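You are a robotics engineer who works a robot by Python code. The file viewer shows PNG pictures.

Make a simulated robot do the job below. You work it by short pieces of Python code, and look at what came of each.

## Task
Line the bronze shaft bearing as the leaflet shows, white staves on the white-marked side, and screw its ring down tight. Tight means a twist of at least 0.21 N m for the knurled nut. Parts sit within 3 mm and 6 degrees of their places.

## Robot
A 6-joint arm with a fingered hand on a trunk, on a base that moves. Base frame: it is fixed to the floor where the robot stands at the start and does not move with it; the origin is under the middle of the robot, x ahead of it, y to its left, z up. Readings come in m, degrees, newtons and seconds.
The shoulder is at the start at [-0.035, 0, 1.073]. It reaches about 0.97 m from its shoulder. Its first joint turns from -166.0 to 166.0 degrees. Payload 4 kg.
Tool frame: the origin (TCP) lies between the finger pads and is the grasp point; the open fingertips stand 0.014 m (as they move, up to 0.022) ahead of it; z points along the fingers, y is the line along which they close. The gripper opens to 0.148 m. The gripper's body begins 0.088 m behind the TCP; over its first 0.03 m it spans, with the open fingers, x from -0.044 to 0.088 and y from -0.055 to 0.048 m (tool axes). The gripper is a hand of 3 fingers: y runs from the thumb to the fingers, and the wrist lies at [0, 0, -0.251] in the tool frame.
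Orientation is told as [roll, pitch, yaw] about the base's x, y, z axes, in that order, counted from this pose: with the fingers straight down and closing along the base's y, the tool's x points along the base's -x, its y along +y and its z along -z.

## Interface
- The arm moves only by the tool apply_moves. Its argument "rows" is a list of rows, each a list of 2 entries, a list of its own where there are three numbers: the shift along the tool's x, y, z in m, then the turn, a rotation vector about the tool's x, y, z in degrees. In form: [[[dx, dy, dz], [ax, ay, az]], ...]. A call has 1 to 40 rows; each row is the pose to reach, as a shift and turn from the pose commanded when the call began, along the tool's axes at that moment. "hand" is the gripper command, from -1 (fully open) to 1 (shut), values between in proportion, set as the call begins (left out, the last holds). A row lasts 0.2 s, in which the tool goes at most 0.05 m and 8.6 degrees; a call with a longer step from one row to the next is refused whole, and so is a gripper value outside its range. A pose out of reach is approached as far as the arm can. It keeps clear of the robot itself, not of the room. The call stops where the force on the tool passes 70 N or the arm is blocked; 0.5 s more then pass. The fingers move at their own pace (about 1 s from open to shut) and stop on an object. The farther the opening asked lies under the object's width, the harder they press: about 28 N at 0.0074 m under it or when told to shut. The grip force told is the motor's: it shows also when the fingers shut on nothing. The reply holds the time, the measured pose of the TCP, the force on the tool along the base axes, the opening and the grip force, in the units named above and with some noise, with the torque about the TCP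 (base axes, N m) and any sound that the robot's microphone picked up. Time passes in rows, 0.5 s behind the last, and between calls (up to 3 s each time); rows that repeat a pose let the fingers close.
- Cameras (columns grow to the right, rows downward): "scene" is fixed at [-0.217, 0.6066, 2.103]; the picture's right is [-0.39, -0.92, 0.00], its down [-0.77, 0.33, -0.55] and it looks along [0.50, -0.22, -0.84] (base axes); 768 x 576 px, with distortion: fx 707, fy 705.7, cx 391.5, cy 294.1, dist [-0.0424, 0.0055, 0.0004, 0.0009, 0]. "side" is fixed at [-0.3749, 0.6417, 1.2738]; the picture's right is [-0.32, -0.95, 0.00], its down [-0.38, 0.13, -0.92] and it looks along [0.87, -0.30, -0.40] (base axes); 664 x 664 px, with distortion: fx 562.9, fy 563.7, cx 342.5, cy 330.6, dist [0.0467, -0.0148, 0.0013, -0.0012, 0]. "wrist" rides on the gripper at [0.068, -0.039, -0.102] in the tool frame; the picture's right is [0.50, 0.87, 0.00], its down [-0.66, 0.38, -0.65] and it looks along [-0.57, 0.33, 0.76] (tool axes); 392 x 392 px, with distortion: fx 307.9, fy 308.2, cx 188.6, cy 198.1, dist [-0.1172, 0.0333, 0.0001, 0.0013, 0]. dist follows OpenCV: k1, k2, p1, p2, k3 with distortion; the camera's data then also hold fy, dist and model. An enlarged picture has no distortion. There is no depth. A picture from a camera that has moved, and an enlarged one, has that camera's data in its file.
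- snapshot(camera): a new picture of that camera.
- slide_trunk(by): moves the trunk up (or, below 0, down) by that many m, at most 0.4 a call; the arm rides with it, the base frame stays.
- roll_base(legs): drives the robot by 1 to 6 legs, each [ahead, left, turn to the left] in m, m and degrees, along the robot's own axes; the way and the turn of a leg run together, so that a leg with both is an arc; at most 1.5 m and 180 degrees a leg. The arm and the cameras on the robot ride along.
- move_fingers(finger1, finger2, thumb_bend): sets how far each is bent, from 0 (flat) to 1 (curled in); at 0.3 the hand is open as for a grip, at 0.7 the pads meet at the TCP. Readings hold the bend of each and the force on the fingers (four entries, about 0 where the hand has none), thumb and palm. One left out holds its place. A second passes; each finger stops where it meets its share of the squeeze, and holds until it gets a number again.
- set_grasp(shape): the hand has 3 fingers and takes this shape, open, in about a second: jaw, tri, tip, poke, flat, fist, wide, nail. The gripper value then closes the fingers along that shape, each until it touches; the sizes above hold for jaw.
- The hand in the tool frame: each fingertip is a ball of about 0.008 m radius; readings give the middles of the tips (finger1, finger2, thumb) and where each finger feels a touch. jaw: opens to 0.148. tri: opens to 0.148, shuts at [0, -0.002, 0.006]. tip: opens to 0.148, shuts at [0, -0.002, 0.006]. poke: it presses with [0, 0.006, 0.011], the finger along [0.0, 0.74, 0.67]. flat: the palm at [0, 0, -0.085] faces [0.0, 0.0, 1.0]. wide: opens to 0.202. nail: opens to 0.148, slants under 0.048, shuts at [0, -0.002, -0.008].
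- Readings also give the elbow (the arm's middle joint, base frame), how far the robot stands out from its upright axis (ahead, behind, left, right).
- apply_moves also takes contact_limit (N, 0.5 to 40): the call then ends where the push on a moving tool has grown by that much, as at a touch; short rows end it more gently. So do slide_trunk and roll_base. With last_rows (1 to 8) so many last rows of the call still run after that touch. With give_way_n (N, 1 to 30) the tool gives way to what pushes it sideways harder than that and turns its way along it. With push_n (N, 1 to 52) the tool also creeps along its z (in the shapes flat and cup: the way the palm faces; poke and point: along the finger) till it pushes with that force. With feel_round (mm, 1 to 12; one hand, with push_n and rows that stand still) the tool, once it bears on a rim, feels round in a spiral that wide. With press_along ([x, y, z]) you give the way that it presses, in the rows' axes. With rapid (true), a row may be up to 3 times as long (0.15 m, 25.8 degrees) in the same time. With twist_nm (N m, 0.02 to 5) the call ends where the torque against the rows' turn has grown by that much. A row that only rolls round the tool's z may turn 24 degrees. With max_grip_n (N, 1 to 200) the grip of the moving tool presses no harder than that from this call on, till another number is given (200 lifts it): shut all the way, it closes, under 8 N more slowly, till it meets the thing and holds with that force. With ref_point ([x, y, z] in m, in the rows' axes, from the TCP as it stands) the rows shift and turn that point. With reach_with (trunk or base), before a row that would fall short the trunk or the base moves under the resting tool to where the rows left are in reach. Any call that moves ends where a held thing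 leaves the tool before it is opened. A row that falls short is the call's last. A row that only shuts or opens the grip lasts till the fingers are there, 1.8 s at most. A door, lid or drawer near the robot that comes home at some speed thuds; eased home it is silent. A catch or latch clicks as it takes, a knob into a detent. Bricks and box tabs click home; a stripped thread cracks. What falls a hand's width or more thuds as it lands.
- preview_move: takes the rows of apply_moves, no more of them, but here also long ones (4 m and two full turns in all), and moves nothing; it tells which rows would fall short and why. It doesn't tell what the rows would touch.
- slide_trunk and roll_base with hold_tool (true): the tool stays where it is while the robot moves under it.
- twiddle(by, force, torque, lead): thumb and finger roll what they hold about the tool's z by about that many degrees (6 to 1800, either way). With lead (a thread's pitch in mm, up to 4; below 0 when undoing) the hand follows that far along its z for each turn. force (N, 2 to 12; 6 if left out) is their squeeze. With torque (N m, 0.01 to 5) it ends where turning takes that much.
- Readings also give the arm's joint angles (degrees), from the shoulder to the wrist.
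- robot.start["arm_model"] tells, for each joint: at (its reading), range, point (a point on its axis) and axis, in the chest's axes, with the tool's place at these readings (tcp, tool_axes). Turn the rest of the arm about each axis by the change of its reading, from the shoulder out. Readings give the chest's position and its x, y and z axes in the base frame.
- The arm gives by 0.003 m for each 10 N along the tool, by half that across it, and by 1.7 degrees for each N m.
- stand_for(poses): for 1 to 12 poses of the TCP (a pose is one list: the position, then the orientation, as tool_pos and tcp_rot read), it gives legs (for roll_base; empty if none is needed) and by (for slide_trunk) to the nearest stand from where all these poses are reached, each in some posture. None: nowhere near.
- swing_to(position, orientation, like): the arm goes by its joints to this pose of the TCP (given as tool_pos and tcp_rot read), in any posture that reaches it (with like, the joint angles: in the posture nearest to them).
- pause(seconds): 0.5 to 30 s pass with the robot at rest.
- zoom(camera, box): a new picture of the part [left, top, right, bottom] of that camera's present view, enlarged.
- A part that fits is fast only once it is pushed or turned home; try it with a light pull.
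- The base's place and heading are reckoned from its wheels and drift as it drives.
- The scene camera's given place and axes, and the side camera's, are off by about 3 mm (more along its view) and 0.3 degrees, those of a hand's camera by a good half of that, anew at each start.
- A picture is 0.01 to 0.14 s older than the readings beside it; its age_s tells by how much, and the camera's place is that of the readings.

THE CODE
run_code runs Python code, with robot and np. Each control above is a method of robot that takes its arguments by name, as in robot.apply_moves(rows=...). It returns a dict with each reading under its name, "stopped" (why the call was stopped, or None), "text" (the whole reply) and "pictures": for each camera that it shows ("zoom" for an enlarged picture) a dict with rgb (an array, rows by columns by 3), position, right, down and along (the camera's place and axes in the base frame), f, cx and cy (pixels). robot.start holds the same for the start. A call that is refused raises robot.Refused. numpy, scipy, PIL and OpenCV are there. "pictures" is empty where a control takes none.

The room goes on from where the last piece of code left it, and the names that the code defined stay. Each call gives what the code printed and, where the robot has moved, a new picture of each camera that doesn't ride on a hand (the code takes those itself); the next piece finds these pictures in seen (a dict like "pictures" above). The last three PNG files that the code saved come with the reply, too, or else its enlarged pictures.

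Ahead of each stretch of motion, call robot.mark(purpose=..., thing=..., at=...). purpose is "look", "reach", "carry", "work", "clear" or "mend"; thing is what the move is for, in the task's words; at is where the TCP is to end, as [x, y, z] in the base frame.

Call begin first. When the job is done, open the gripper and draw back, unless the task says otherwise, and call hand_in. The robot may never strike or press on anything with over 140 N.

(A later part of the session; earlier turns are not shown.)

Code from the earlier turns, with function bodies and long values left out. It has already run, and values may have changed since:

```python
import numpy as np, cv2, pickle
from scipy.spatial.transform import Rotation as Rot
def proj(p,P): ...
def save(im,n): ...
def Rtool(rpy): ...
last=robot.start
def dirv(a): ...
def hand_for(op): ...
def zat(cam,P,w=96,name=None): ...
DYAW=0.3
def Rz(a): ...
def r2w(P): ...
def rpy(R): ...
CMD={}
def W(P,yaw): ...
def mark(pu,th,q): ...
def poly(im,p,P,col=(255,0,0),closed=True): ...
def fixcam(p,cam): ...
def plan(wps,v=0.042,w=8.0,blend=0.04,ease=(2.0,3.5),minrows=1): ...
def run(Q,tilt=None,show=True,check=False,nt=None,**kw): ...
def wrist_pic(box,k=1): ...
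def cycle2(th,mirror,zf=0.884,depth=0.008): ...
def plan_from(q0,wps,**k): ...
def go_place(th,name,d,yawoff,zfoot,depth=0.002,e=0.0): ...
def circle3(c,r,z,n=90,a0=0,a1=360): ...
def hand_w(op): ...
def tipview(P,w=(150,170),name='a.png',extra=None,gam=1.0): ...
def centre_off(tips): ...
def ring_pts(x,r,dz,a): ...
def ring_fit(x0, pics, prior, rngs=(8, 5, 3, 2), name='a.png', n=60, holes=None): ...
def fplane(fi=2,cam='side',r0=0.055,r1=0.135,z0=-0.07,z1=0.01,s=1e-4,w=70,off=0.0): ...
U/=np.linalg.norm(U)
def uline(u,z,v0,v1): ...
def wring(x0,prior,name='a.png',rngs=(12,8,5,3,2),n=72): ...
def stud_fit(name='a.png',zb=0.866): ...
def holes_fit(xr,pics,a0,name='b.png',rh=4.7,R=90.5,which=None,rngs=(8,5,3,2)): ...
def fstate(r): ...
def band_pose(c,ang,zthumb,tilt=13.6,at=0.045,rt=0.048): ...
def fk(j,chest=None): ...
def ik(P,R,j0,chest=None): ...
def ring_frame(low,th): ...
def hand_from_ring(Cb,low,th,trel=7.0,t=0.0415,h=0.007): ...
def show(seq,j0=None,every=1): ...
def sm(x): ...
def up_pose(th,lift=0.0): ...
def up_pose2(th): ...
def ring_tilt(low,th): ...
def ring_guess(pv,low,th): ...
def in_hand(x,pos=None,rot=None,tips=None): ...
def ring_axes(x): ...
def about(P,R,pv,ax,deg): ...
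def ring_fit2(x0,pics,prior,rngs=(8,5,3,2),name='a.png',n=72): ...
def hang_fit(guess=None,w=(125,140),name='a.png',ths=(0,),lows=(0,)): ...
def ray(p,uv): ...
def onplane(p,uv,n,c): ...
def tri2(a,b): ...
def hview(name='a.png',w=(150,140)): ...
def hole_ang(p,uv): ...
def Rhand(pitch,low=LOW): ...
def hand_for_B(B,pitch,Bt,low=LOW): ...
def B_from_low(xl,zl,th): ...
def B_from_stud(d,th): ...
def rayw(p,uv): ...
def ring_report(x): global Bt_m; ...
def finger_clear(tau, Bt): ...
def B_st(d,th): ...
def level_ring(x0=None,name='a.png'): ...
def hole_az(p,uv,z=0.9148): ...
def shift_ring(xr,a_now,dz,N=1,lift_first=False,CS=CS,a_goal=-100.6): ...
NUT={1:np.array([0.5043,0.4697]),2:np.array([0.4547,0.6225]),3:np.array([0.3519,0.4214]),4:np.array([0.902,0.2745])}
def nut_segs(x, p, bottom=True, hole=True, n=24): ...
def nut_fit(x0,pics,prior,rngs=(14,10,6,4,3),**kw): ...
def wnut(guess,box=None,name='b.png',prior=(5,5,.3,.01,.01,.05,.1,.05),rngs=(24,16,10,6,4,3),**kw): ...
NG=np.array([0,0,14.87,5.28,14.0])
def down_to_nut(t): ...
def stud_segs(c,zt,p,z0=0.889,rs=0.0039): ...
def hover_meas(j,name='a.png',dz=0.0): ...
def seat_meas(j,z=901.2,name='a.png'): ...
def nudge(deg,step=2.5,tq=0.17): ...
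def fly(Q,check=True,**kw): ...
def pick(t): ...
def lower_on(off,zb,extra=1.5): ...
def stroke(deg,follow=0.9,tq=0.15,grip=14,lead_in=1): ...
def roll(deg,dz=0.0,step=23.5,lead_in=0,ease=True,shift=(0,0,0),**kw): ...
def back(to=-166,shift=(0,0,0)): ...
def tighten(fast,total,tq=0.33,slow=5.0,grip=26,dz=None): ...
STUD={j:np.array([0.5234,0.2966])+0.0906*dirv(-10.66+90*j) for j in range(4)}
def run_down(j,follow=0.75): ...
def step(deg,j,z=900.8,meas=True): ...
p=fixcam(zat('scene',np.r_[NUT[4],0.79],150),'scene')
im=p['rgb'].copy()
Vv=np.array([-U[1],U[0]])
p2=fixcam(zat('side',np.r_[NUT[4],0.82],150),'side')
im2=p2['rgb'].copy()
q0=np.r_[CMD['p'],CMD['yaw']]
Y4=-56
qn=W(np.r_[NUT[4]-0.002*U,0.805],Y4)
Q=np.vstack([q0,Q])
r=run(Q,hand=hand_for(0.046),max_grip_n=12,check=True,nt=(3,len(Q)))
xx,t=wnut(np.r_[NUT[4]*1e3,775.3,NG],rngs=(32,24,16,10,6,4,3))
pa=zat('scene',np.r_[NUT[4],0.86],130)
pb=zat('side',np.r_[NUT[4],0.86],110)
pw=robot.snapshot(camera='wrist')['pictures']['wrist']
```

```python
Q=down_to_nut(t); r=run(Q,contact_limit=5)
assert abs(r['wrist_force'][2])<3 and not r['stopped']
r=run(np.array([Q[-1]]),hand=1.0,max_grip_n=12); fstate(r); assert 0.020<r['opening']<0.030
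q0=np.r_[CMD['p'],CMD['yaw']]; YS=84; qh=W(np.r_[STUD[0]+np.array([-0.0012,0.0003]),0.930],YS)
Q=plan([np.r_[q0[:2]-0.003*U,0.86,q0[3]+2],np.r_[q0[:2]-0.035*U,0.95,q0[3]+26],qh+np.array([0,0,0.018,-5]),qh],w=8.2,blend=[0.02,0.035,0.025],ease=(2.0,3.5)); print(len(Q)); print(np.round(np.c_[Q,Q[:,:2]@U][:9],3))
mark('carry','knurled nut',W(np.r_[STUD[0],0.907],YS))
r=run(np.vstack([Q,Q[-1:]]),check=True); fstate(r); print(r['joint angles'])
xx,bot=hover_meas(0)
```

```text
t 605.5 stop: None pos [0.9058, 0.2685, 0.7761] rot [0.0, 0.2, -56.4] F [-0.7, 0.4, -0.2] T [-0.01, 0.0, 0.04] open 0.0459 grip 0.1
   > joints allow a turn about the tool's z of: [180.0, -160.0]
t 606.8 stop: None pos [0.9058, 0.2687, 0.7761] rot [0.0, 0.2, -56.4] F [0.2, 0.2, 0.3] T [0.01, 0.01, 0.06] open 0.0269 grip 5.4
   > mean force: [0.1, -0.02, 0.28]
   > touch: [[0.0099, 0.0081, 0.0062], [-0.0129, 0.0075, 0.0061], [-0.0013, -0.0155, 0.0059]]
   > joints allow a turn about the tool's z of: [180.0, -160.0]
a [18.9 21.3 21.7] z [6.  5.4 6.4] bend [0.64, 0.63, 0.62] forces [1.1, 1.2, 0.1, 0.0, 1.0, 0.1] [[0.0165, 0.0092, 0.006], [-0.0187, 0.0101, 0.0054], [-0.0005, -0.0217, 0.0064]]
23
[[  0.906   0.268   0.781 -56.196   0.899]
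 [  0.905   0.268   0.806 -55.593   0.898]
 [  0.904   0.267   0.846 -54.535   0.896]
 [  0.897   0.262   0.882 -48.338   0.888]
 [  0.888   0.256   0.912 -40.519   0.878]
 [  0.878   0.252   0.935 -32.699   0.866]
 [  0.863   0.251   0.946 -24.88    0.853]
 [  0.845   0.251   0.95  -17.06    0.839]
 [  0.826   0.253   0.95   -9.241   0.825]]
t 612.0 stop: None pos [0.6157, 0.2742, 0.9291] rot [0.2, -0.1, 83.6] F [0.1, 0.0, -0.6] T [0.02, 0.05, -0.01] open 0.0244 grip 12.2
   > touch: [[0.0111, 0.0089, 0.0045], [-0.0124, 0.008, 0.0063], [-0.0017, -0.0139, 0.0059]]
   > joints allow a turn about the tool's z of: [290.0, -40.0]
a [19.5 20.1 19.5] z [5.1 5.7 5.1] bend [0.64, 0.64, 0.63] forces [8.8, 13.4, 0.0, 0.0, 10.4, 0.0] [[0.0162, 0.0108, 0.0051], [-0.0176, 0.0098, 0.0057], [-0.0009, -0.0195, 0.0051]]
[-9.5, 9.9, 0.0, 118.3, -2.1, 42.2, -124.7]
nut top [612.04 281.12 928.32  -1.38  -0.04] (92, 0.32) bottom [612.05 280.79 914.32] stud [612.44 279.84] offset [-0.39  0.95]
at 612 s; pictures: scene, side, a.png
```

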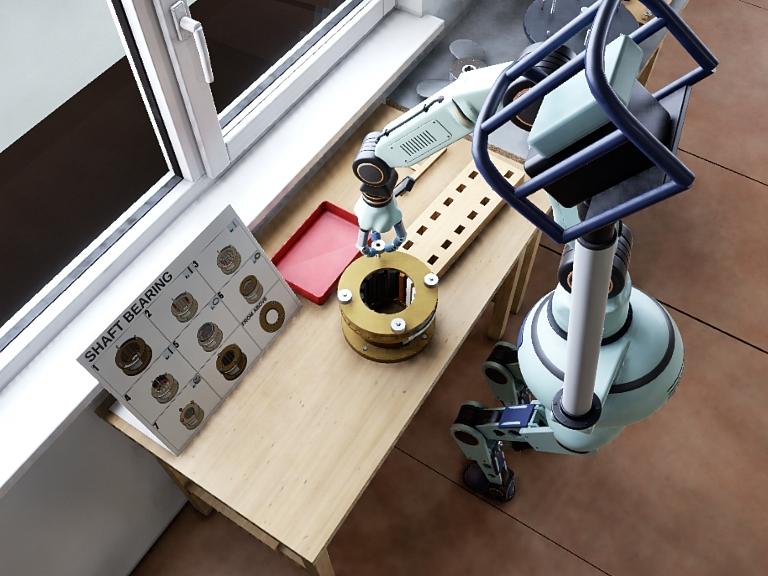

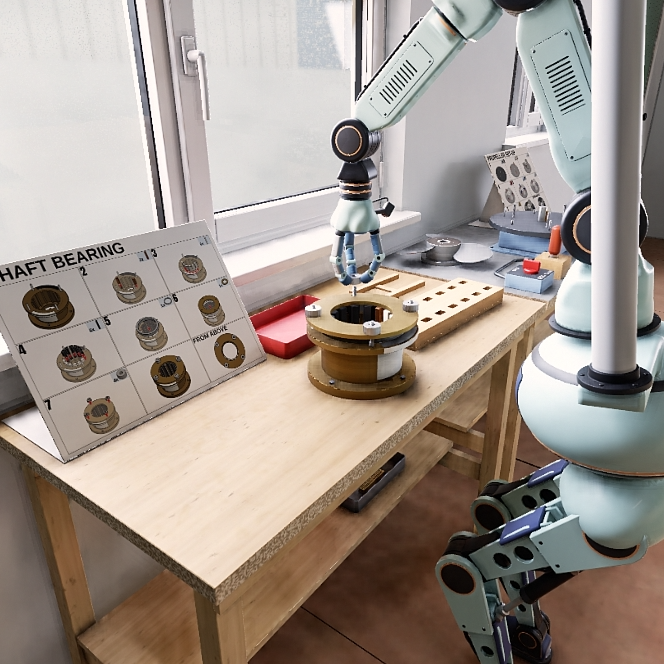

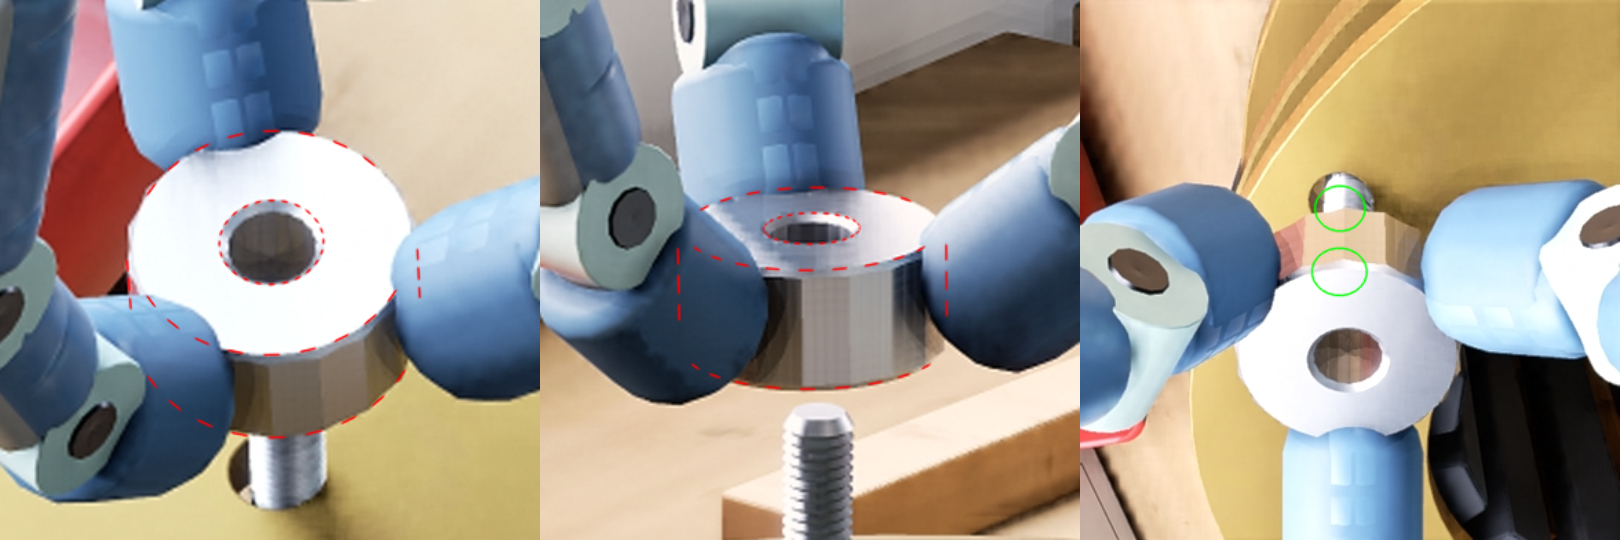

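```python
z_h=CMD['p'][2]; Q=lower_on([0.0,1.1],bot[2],extra=0.6)
r=run(Q,contact_limit=4,check=True); fstate(r); print('sunk',(z_h-CMD['p'][2])*1e3,'expected',bot[2]-892.2,r['joint angles'],CMD['p'])
xx,bot=hover_meas(0)
p=fixcam(zat('scene',np.r_[NUT[4],0.79],150),'scene'); save(p['rgb'],'b.png')
```

```text
t 613.2 stop: stopped in row 4: the force on the tool changed by as much as was asked; the commanded pose now lies on the row's line, as far along as the tool got pos [0.6146, 0.273, 0.9279] rot [0.1, -0.4, 83.6] F [-2.5, 4.9, 2.4] T [0.08, 0.04, 0.01] open 0.0189 grip 12.0
   > touch: [-, [-0.0068, 0.0041, 0.0114], -]
   > joints allow a turn about the tool's z of: [290.0, -40.0]
   > stopped in row 4: the force on the tool changed by as much as was asked; the commanded pose now lies on the row's line, as far along as the tool got
a [ 6.3 10.3  8.5] z [-0.1  3.   0.9] bend [0.72, 0.7, 0.66] forces [0.1, 6.9, 0.1, 0.0, 0.0, 0.1] [[0.0054, 0.0033, -0.0001], [-0.0093, 0.0044, 0.003], [-0.0003, -0.0085, 0.0009]]
sunk 2.5283863341432067 expected 22.119642991787032 [-9.4, 10.0, 0.0, 118.5, -1.9, 41.6, -124.9] [0.6142 0.2715 0.927 ]
nut top [607.18 281.72 927.84   5.87   2.02] (42, 0.41) bottom [606.68 283.15 913.92] stud [612.44 279.84] offset [-5.75  3.31]
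at 616 s; pictures: scene, side, a.png, b.png
```

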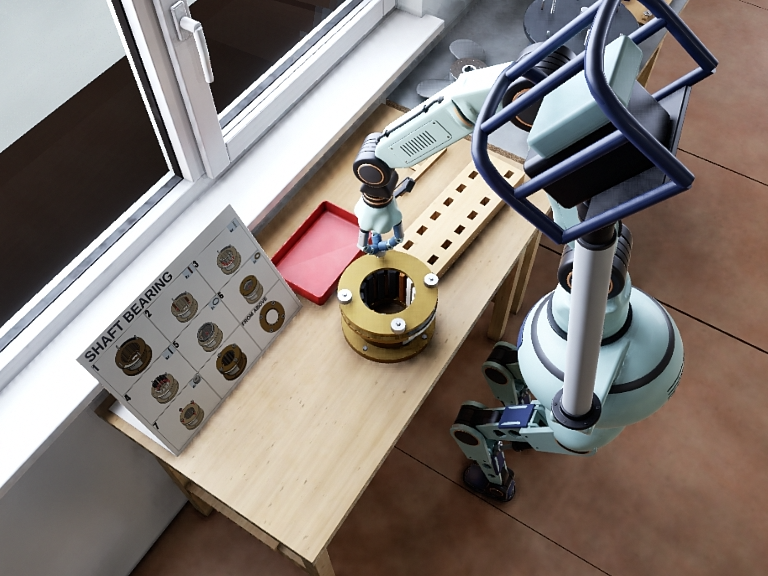

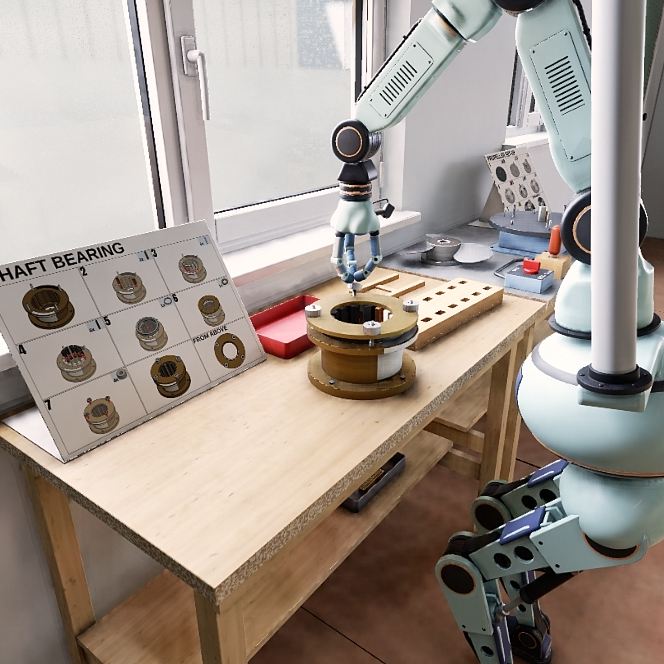

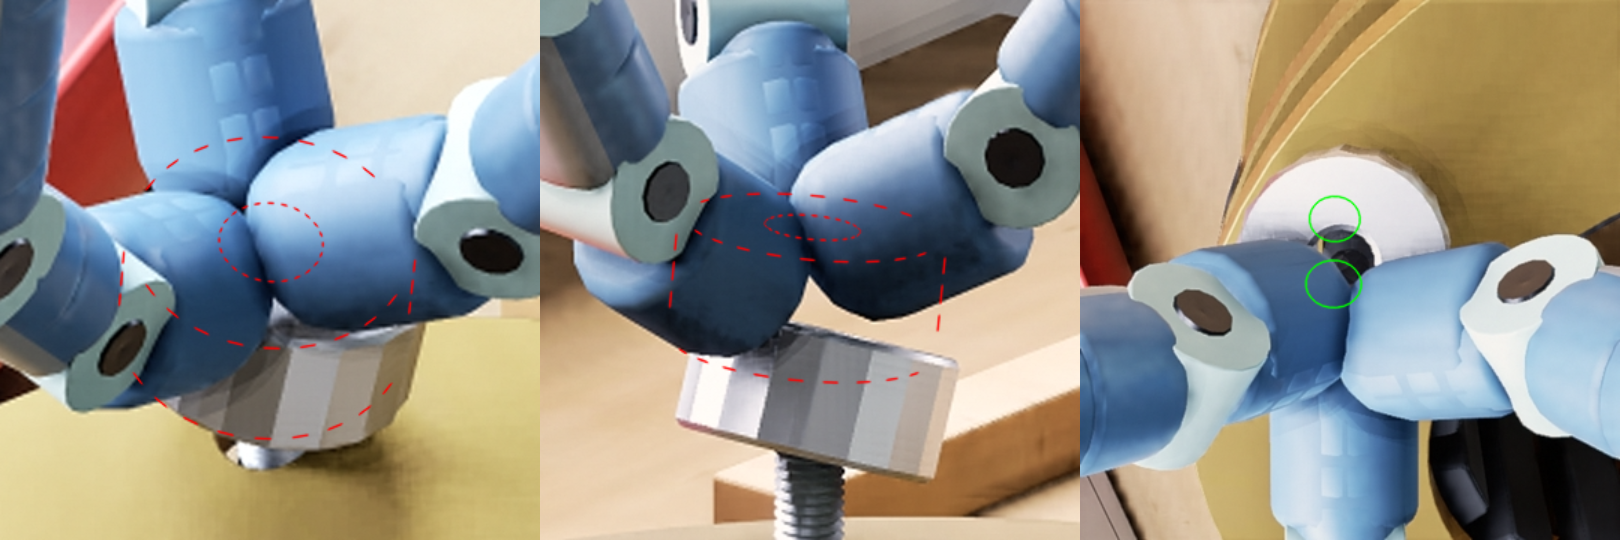

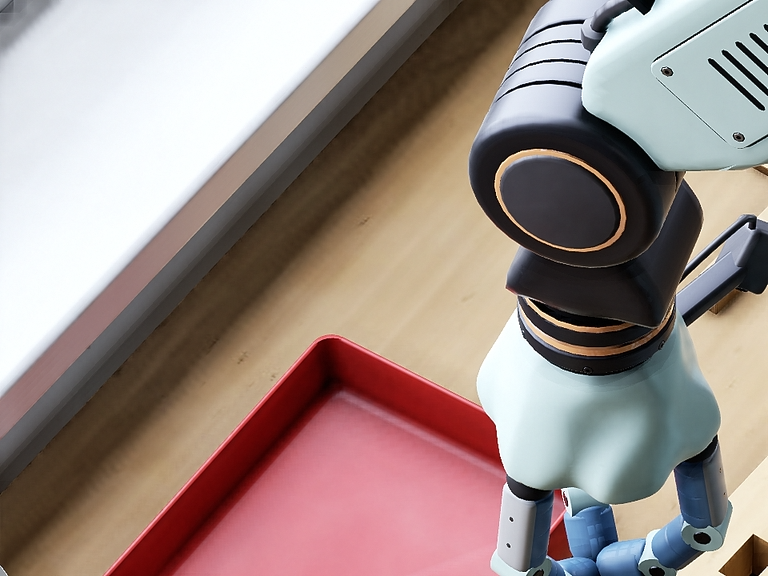

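```python
c0=np.r_[STUD[0],0.908]
pics=[fixcam(zat(c,c0,56),c) for c in ('scene','side')]; pw=wrist_pic([110,70,270,230],1)
def draw_nut(xx,p,col=(255,0,0)):
    im=p['rgb'].copy(); A=np.arange(0,360,10.)
    for r_,dz in ((14.2,0),(5.28,0),(14.87,-0.8),(14.87,-13.2)): poly(im,p,ring_pts(xx,r_/1e3,dz/1e3,A),col)
    poly(im,p,np.array([np.r_[STUD[0]+0.0039*dirv(a),0.9062] for a in range(0,360,15)]),(0,255,0))
    return im
best=[]
for tx,ty in ((18,10),(14,16),(22,14),(10,20)):
    for zb in (901,903,905):
        n=Rot.from_rotvec(np.radians([tx,ty,0])).as_matrix()[:,2]; g=np.r_[np.r_[STUD[0]*1e3,zb]+14*n,tx,ty,NG[2:]]
        xx,inf,ims=nut_fit(g,pics+[pw],[3,3,3,8,8,.05,.05,.05],rngs=(20,14,10,6,4,3)); best.append((inf[1]-0.01*inf[0],xx,inf))
best.sort(key=lambda b:b[0]); xx=best[0][1]; n=Rot.from_rotvec(np.radians([xx[3],xx[4],0])).as_matrix()[:,2]
print([(np.round(b[1][:5],1),b[2]) for b in best[:4]]); print('bottom centre',xx[:3]-14*n,'tilt',np.degrees(np.arccos(n[2])),'toward',np.degrees(np.arctan2(n[1],n[0])))
save(np.hstack([draw_nut(xx,pics[0])[:,96:672],draw_nut(xx,pics[1])[44:620,44:620]]),'a.png'); save(cv2.resize(draw_nut(xx,pw),None,fx=2,fy=2),'b.png')
Ph=r2w(last['tool_pos']);Rh=Rz(DYAW)@Rtool(last['tcp_rot']); print('touch',(Ph+Rh@np.array(last['touch'][1]))*1e3,'tips',(Ph+np.array(last['fingertips'])@Rh.T)*1e3)
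```

```text
[(array([615.3, 276.6, 912.6,  17.7,  13.3]), (97, 0.68)), (array([615.7, 274.4, 911.9,  18.7,  13.2]), (96, 0.68)), (array([615.6, 274.4, 911.9,  18.8,  13.2]), (96, 0.69)), (array([615.3, 276.4, 913.8,  15.7,   8.4]), (70, 0.63))]
bottom centre [612.09   280.7887 899.6764] tilt 22.12268773675481 toward -53.059375993038174
touch [607.6916 288.1307 917.0549] tips [[607.2021 275.8331 928.4681]
 [607.6673 290.5885 925.4727]
 [619.54   280.254  927.4873]]
at 618 s; pictures: a.png, b.png
```

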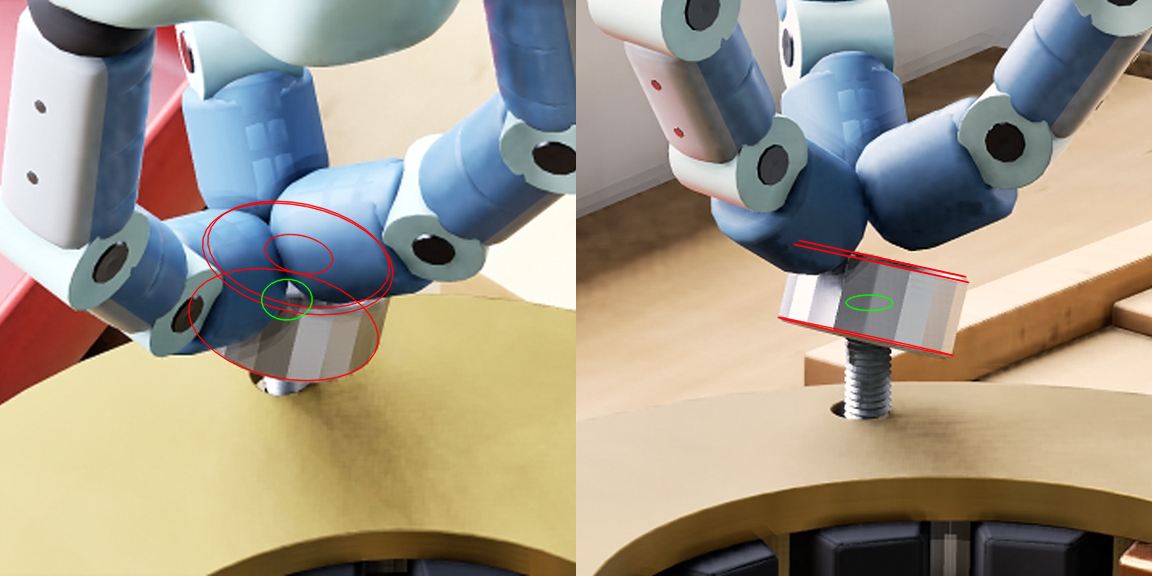

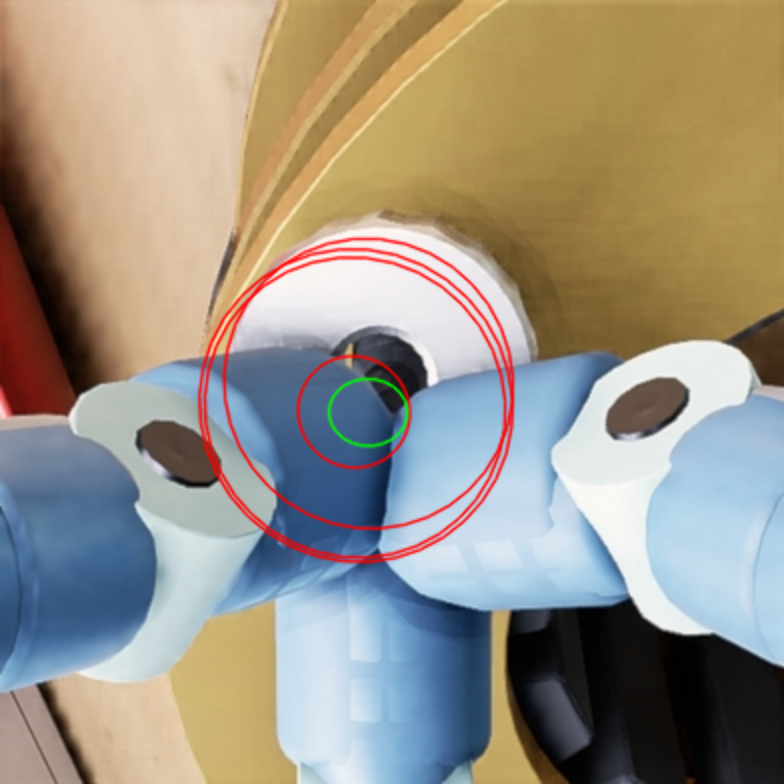

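```python
mark('mend','knurled nut',CMD['p'])
q0=np.r_[CMD['p'],CMD['yaw']]
r=run(np.array([q0+np.array([0.0005,0.001,0.0015,0])]*3),hand=hand_for(0.046)); fstate(r)
def free_nut(j,zs=(906,909,912,915),name='a.png'):
    pics=[fixcam(zat(c,np.r_[STUD[j],0.903],56),c) for c in ('scene','side')]; best=[]
    for z in zs:
        for tx,ty in ((0,0),(8,6),(16,12)):
            n=Rot.from_rotvec(np.radians([tx,ty,0])).as_matrix()[:,2]; g=np.r_[np.r_[STUD[j]*1e3,z-14]+14*n,tx,ty,NG[2:]]
            xx,inf,ims=nut_fit(g,pics,[2,2,3,6,6,.05,.05,.05]); best.append((inf[1]-0.01*inf[0],xx,inf))
    b=min(best,key=lambda b:b[0]); xx=b[1]; print('nut',np.round(xx[:5],2),b[2])
    save(np.hstack([draw_nut(xx,pics[0])[:,96:672],draw_nut(xx,pics[1])[44:620,44:620]]),name); return xx
xx=free_nut(0)
```

```text
t 619.6 stop: None pos [0.6148, 0.2726, 0.9293] rot [0.1, -0.1, 83.6] F [-0.6, -0.2, 0.3] T [0.01, 0.0, -0.03] open 0.0467 grip 0.0
   > joints allow a turn about the tool's z of: [290.0, -40.0]
a [29.3 30.2 31.4] z [6.1 5.9 5.2] bend [0.58, 0.57, 0.57] forces [0.1, 0.1, 0.0, 0.0, 0.0, 0.1] [[0.0257, 0.0141, 0.0061], [-0.0266, 0.0143, 0.0059], [0.0003, -0.0314, 0.0052]]
nut [612.3  279.88 906.12  -0.06  -0.1 ] (104, 0.26)
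at 620 s; pictures: scene, side, a.png
```

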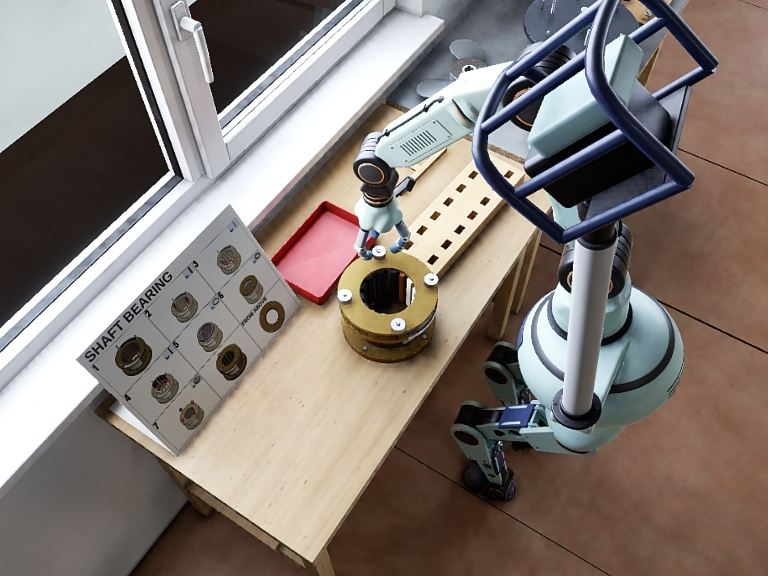

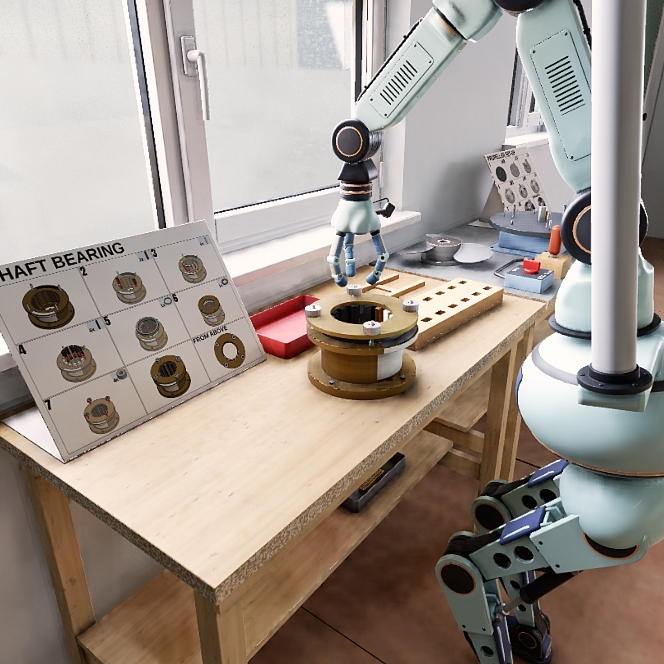

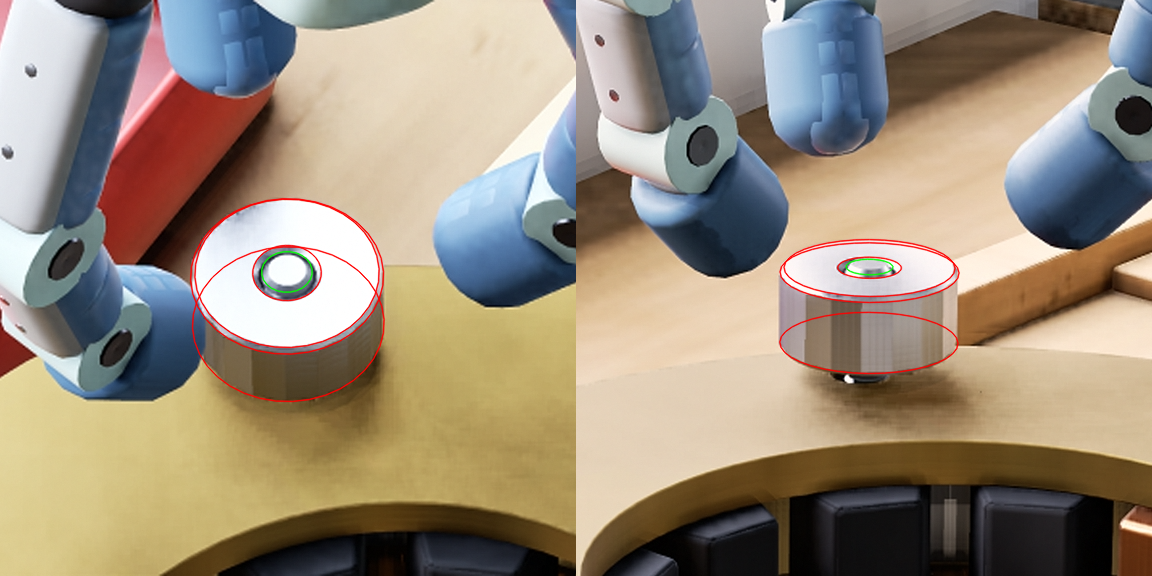

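```python
xx,t=wnut(np.r_[STUD[0]*1e3,906.0,NG],rngs=(32,24,16,10,6,4,3))
q0=np.r_[CMD['p'],CMD['yaw']]; d=CMD['R']@np.array([t[0]+0.3,t[1]+0.9,0])/1e3; print(d)
qe=np.r_[q0[:2]+d[:2]+np.array([0.0003,0.0005]),0.9066,q0[3]+(last['joint angles'][6]+165.5)]
Q=plan([qe],w=8.2,ease=(1.2,1.6)); print(len(Q),qe)
mark('reach','knurled nut',qe)
r=run(Q,hand=hand_for(0.042),check=True); print(r['joint angles'])
xx,t=wnut(np.r_[STUD[0]*1e3,906.0,NG],prior=(3,3,1,.01,.01,.05,.1,.05))
```

```text
wrist nut [611.24 279.48 905.71   0.    -0.  ] (53, 0.17) in tool [ 0.87 -0.16 23.26]
[-0.0009 -0.0011  0.    ]
7 [  0.6142   0.2719   0.9066 124.3974]
t 621.4 stop: None pos [0.6149, 0.2714, 0.9069] rot [0.4, 0.0, 124.4] F [0.4, -0.2, 0.5] T [-0.01, 0.01, -0.01] open 0.042 grip 0.0
   > joints allow a turn about the tool's z of: [330.0, 0.0]
[-9.3, 12.4, 0.0, 119.4, -2.4, 38.9, -165.2]
wrist nut [612.11 280.21 905.13  -0.    -0.  ] (55, 0.53) in tool [ 0.49 -1.47  1.97]
at 621 s; pictures: scene, side, b.png
```

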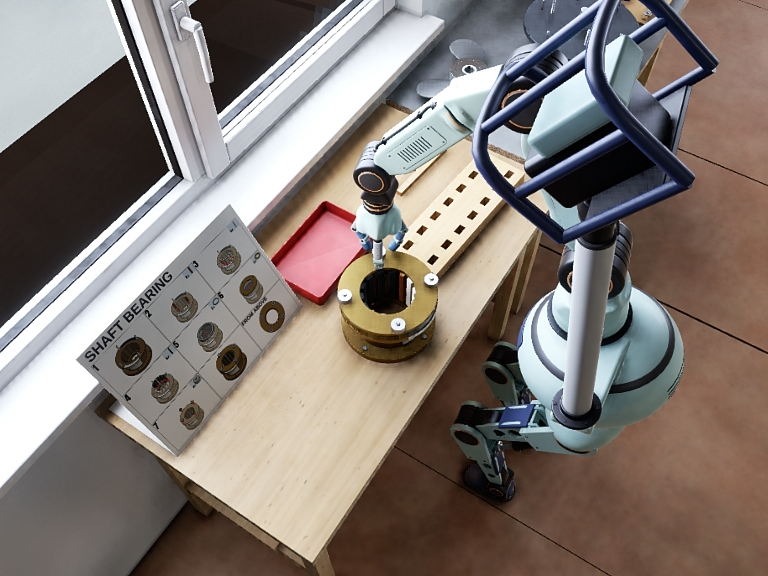

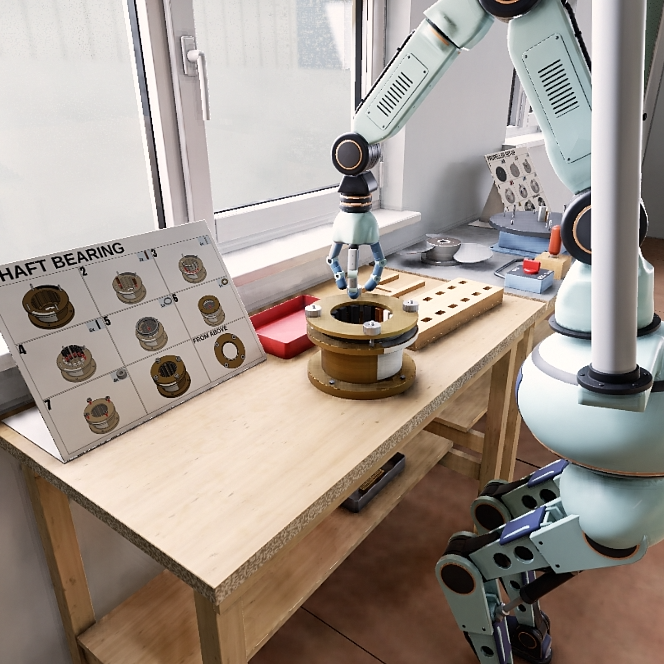

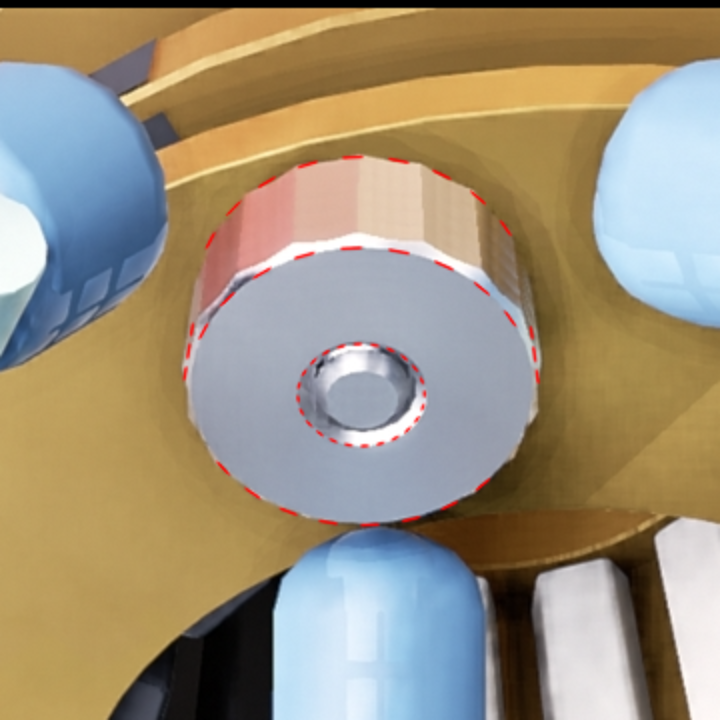

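```python
mark('work','knurled nut',CMD['p']-np.array([0,0,0.004]))
r=stroke(168-last['joint angles'][6],lead_in=1,follow=0.8,grip=16); xx=seat_meas(0,z=903.5)
for k in range(3):
    if r['stopped']: break
    F=np.array(r['wrist_force']); sh=np.clip(np.r_[F[:2],0]*0.0001,-0.0007,0.0007) if k<2 else np.zeros(3)
    r=back(shift=sh); r=stroke(334,grip=16,follow=0.8); print(r['joint angles'][6],CMD['p'],r['finger forces'])
    xx=seat_meas(0,z=xx[2]-2.5)
```

```text
t 625.9 stop: None pos [0.6163, 0.272, 0.9057] rot [-0.4, 0.1, 150.8] F [3.1, 0.3, 0.6] T [0.05, -0.04, -0.02] open 0.0237 grip 16.0
   > touch: [[0.0104, 0.008, 0.005], [-0.0142, 0.0067, 0.005], [-0.0008, -0.0138, 0.0056]]
   > joints allow a turn about the tool's z of: [0.0, -340.0]
nut on stud 0 [612.32 279.85 904.98  -0.24  -0.09] (83, 0.25) gap to ring 3.83
t 630.3 stop: None pos [0.6151, 0.2729, 0.9067] rot [0.2, 0.1, 126.0] F [0.3, -0.2, 0.2] T [0.01, 0.0, 0.02] open 0.0383 grip 0.1
   > joints allow a turn about the tool's z of: [340.0, 0.0]
t 634.6 stop: None pos [0.6165, 0.2723, 0.9039] rot [0.0, -0.3, 151.4] F [3.2, 0.3, -0.2] T [0.06, -0.01, 0.03] open 0.0232 grip 16.6
   > touch: [[0.0101, 0.0059, 0.0046], [-0.0138, 0.0081, 0.0053], [-0.0018, -0.015, 0.0065]]
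   > joints allow a turn about the tool's z of: [0.0, -340.0]
167.4 [0.6153 0.2717 0.905 ] [12.1, 15.1, 0.0, 0.0, 16.5, 0.0]
nut on stud 0 [612.29 279.86 903.87  -0.04  -0.13] (83, 0.26) gap to ring 2.72
t 639.1 stop: None pos [0.6145, 0.2721, 0.9042] rot [0.0, -0.1, 125.3] F [0.2, 0.0, -0.1] T [0.0, 0.0, -0.01] open 0.0394 grip 0.1
   > joints allow a turn about the tool's z of: [340.0, 0.0]
t 643.3 stop: None pos [0.6153, 0.2707, 0.9032] rot [0.0, -0.1, 150.9] F [-0.1, -1.3, 0.1] T [-0.02, 0.03, 0.01] open 0.0253 grip 15.6
   > touch: [[0.0092, 0.006, 0.005], [-0.0139, 0.0058, 0.0061], [0.001, -0.0159, 0.0048]]
   > joints allow a turn about the tool's z of: [0.0, -340.0]
168.1 [0.6157 0.2722 0.9039] [12.0, 15.8, 0.1, 0.0, 15.5, 0.0]
nut on stud 0 [612.32 279.85 902.69  -0.12  -0.12] (83, 0.33) gap to ring 1.54
t 647.7 stop: None pos [0.6157, 0.2716, 0.9034] rot [0.3, 0.0, 125.4] F [-1.0, 0.2, -0.7] T [-0.01, -0.03, 0.01] open 0.0389 grip 0.1
   > joints allow a turn about the tool's z of: [340.0, 0.0]
t 651.9 stop: None pos [0.6168, 0.2719, 0.9018] rot [0.0, -0.1, 150.8] F [5.2, -1.0, 0.5] T [0.01, 0.0, 0.04] open 0.024 grip 15.4
   > touch: [[0.0102, 0.007, 0.0046], [-0.0143, 0.0067, 0.006], [-0.0005, -0.0137, 0.0053]]
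   > joints allow a turn about the tool's z of: [0.0, -340.0]
168.2 [0.6153 0.2719 0.903 ] [13.3, 15.8, 0.0, 0.0, 14.7, 0.0]
nut on stud 0 [612.24 279.87 901.65  -0.3   -0.08] (79, 0.33) gap to ring 0.50
at 652 s; pictures: scene, side, a.png
```

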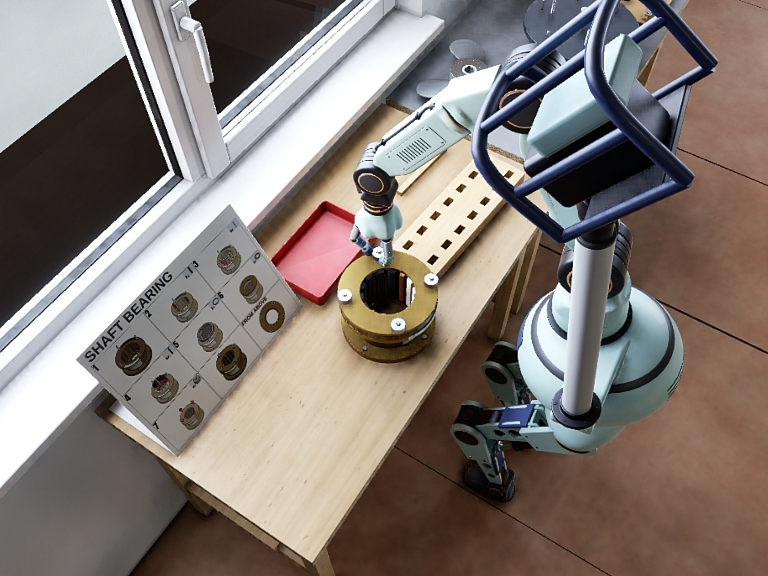

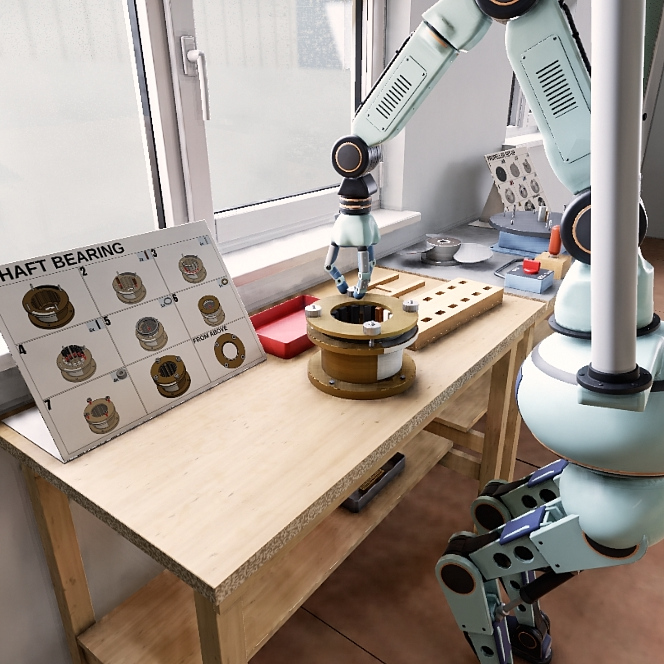

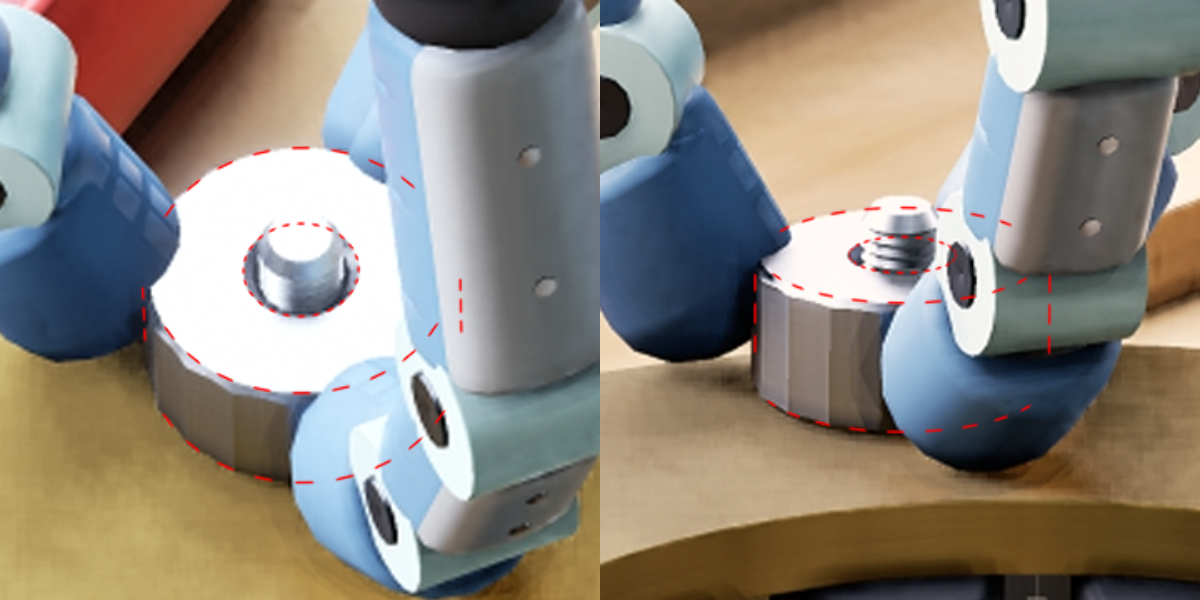

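```python
r=back(-135)
r=tighten(160,169-last['joint angles'][6],tq=0.40,dz=0.0003); fstate(r); print(r['joint angles'][6])
xx=seat_meas(0,z=900.5)
x,pics=level_ring(np.r_[524.3,297,887.2,0,0,103.2,57.85,7.8],'b.png')
for j in (1,2,3): seat_meas(j,z=900.5,name='c.png')
```

```text
t 656.4 stop: None pos [0.6156, 0.2714, 0.903] rot [0.1, -0.3, 94.5] F [0.1, 0.0, 0.5] T [-0.02, 0.0, -0.03] open 0.0394 grip 0.1
   > joints allow a turn about the tool's z of: [300.0, -30.0]
t 660.0 stop: stopped in row 11: the torque grew by the amount asked; the commanded pose is now the measured one pos [0.615, 0.2715, 0.9] rot [-0.2, 0.2, -87.5] F [0.9, -0.1, -0.2] T [0.12, 0.05, 0.45] open 0.0249 grip 26.0
   > touch: [[0.0166, 0.0021, 0.0048], [-0.0078, 0.0096, 0.0043], [0.0015, -0.015, 0.0046]]
   > joints allow a turn about the tool's z of: [120.0, -220.0]
   > stopped in row 11: the torque grew by the amount asked; the commanded pose is now the measured one
turned 181.8
a [21.3 17.3 19.1] z [4.8 4.5 4.8] bend [0.64, 0.67, 0.63] forces [28.7, 24.3, 0.1, 0.1, 32.4, 0.0] [[0.0209, 0.0041, 0.0048], [-0.0105, 0.0138, 0.0045], [0.0003, -0.0191, 0.0048]]
46.0
nut on stud 0 [612.3  279.86 901.01  -0.01  -0.2 ] (85, 0.37) gap to ring -0.14
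ring [524.62 297.6  886.98  -0.01  -0.03] (381, 0.2)
nut on stud 1 [540.13 385.62 900.96   0.13  -0.14] (100, 0.33) gap to ring -0.19
nut on stud 2 [434.39 313.28 900.95  -0.01  -0.18] (108, 0.25) gap to ring -0.20
nut on stud 3 [506.63 207.54 901.15   0.19   0.18] (108, 0.3) gap to ring 0.00
at 660 s; pictures: scene, side, a.png, b.png, c.png
```

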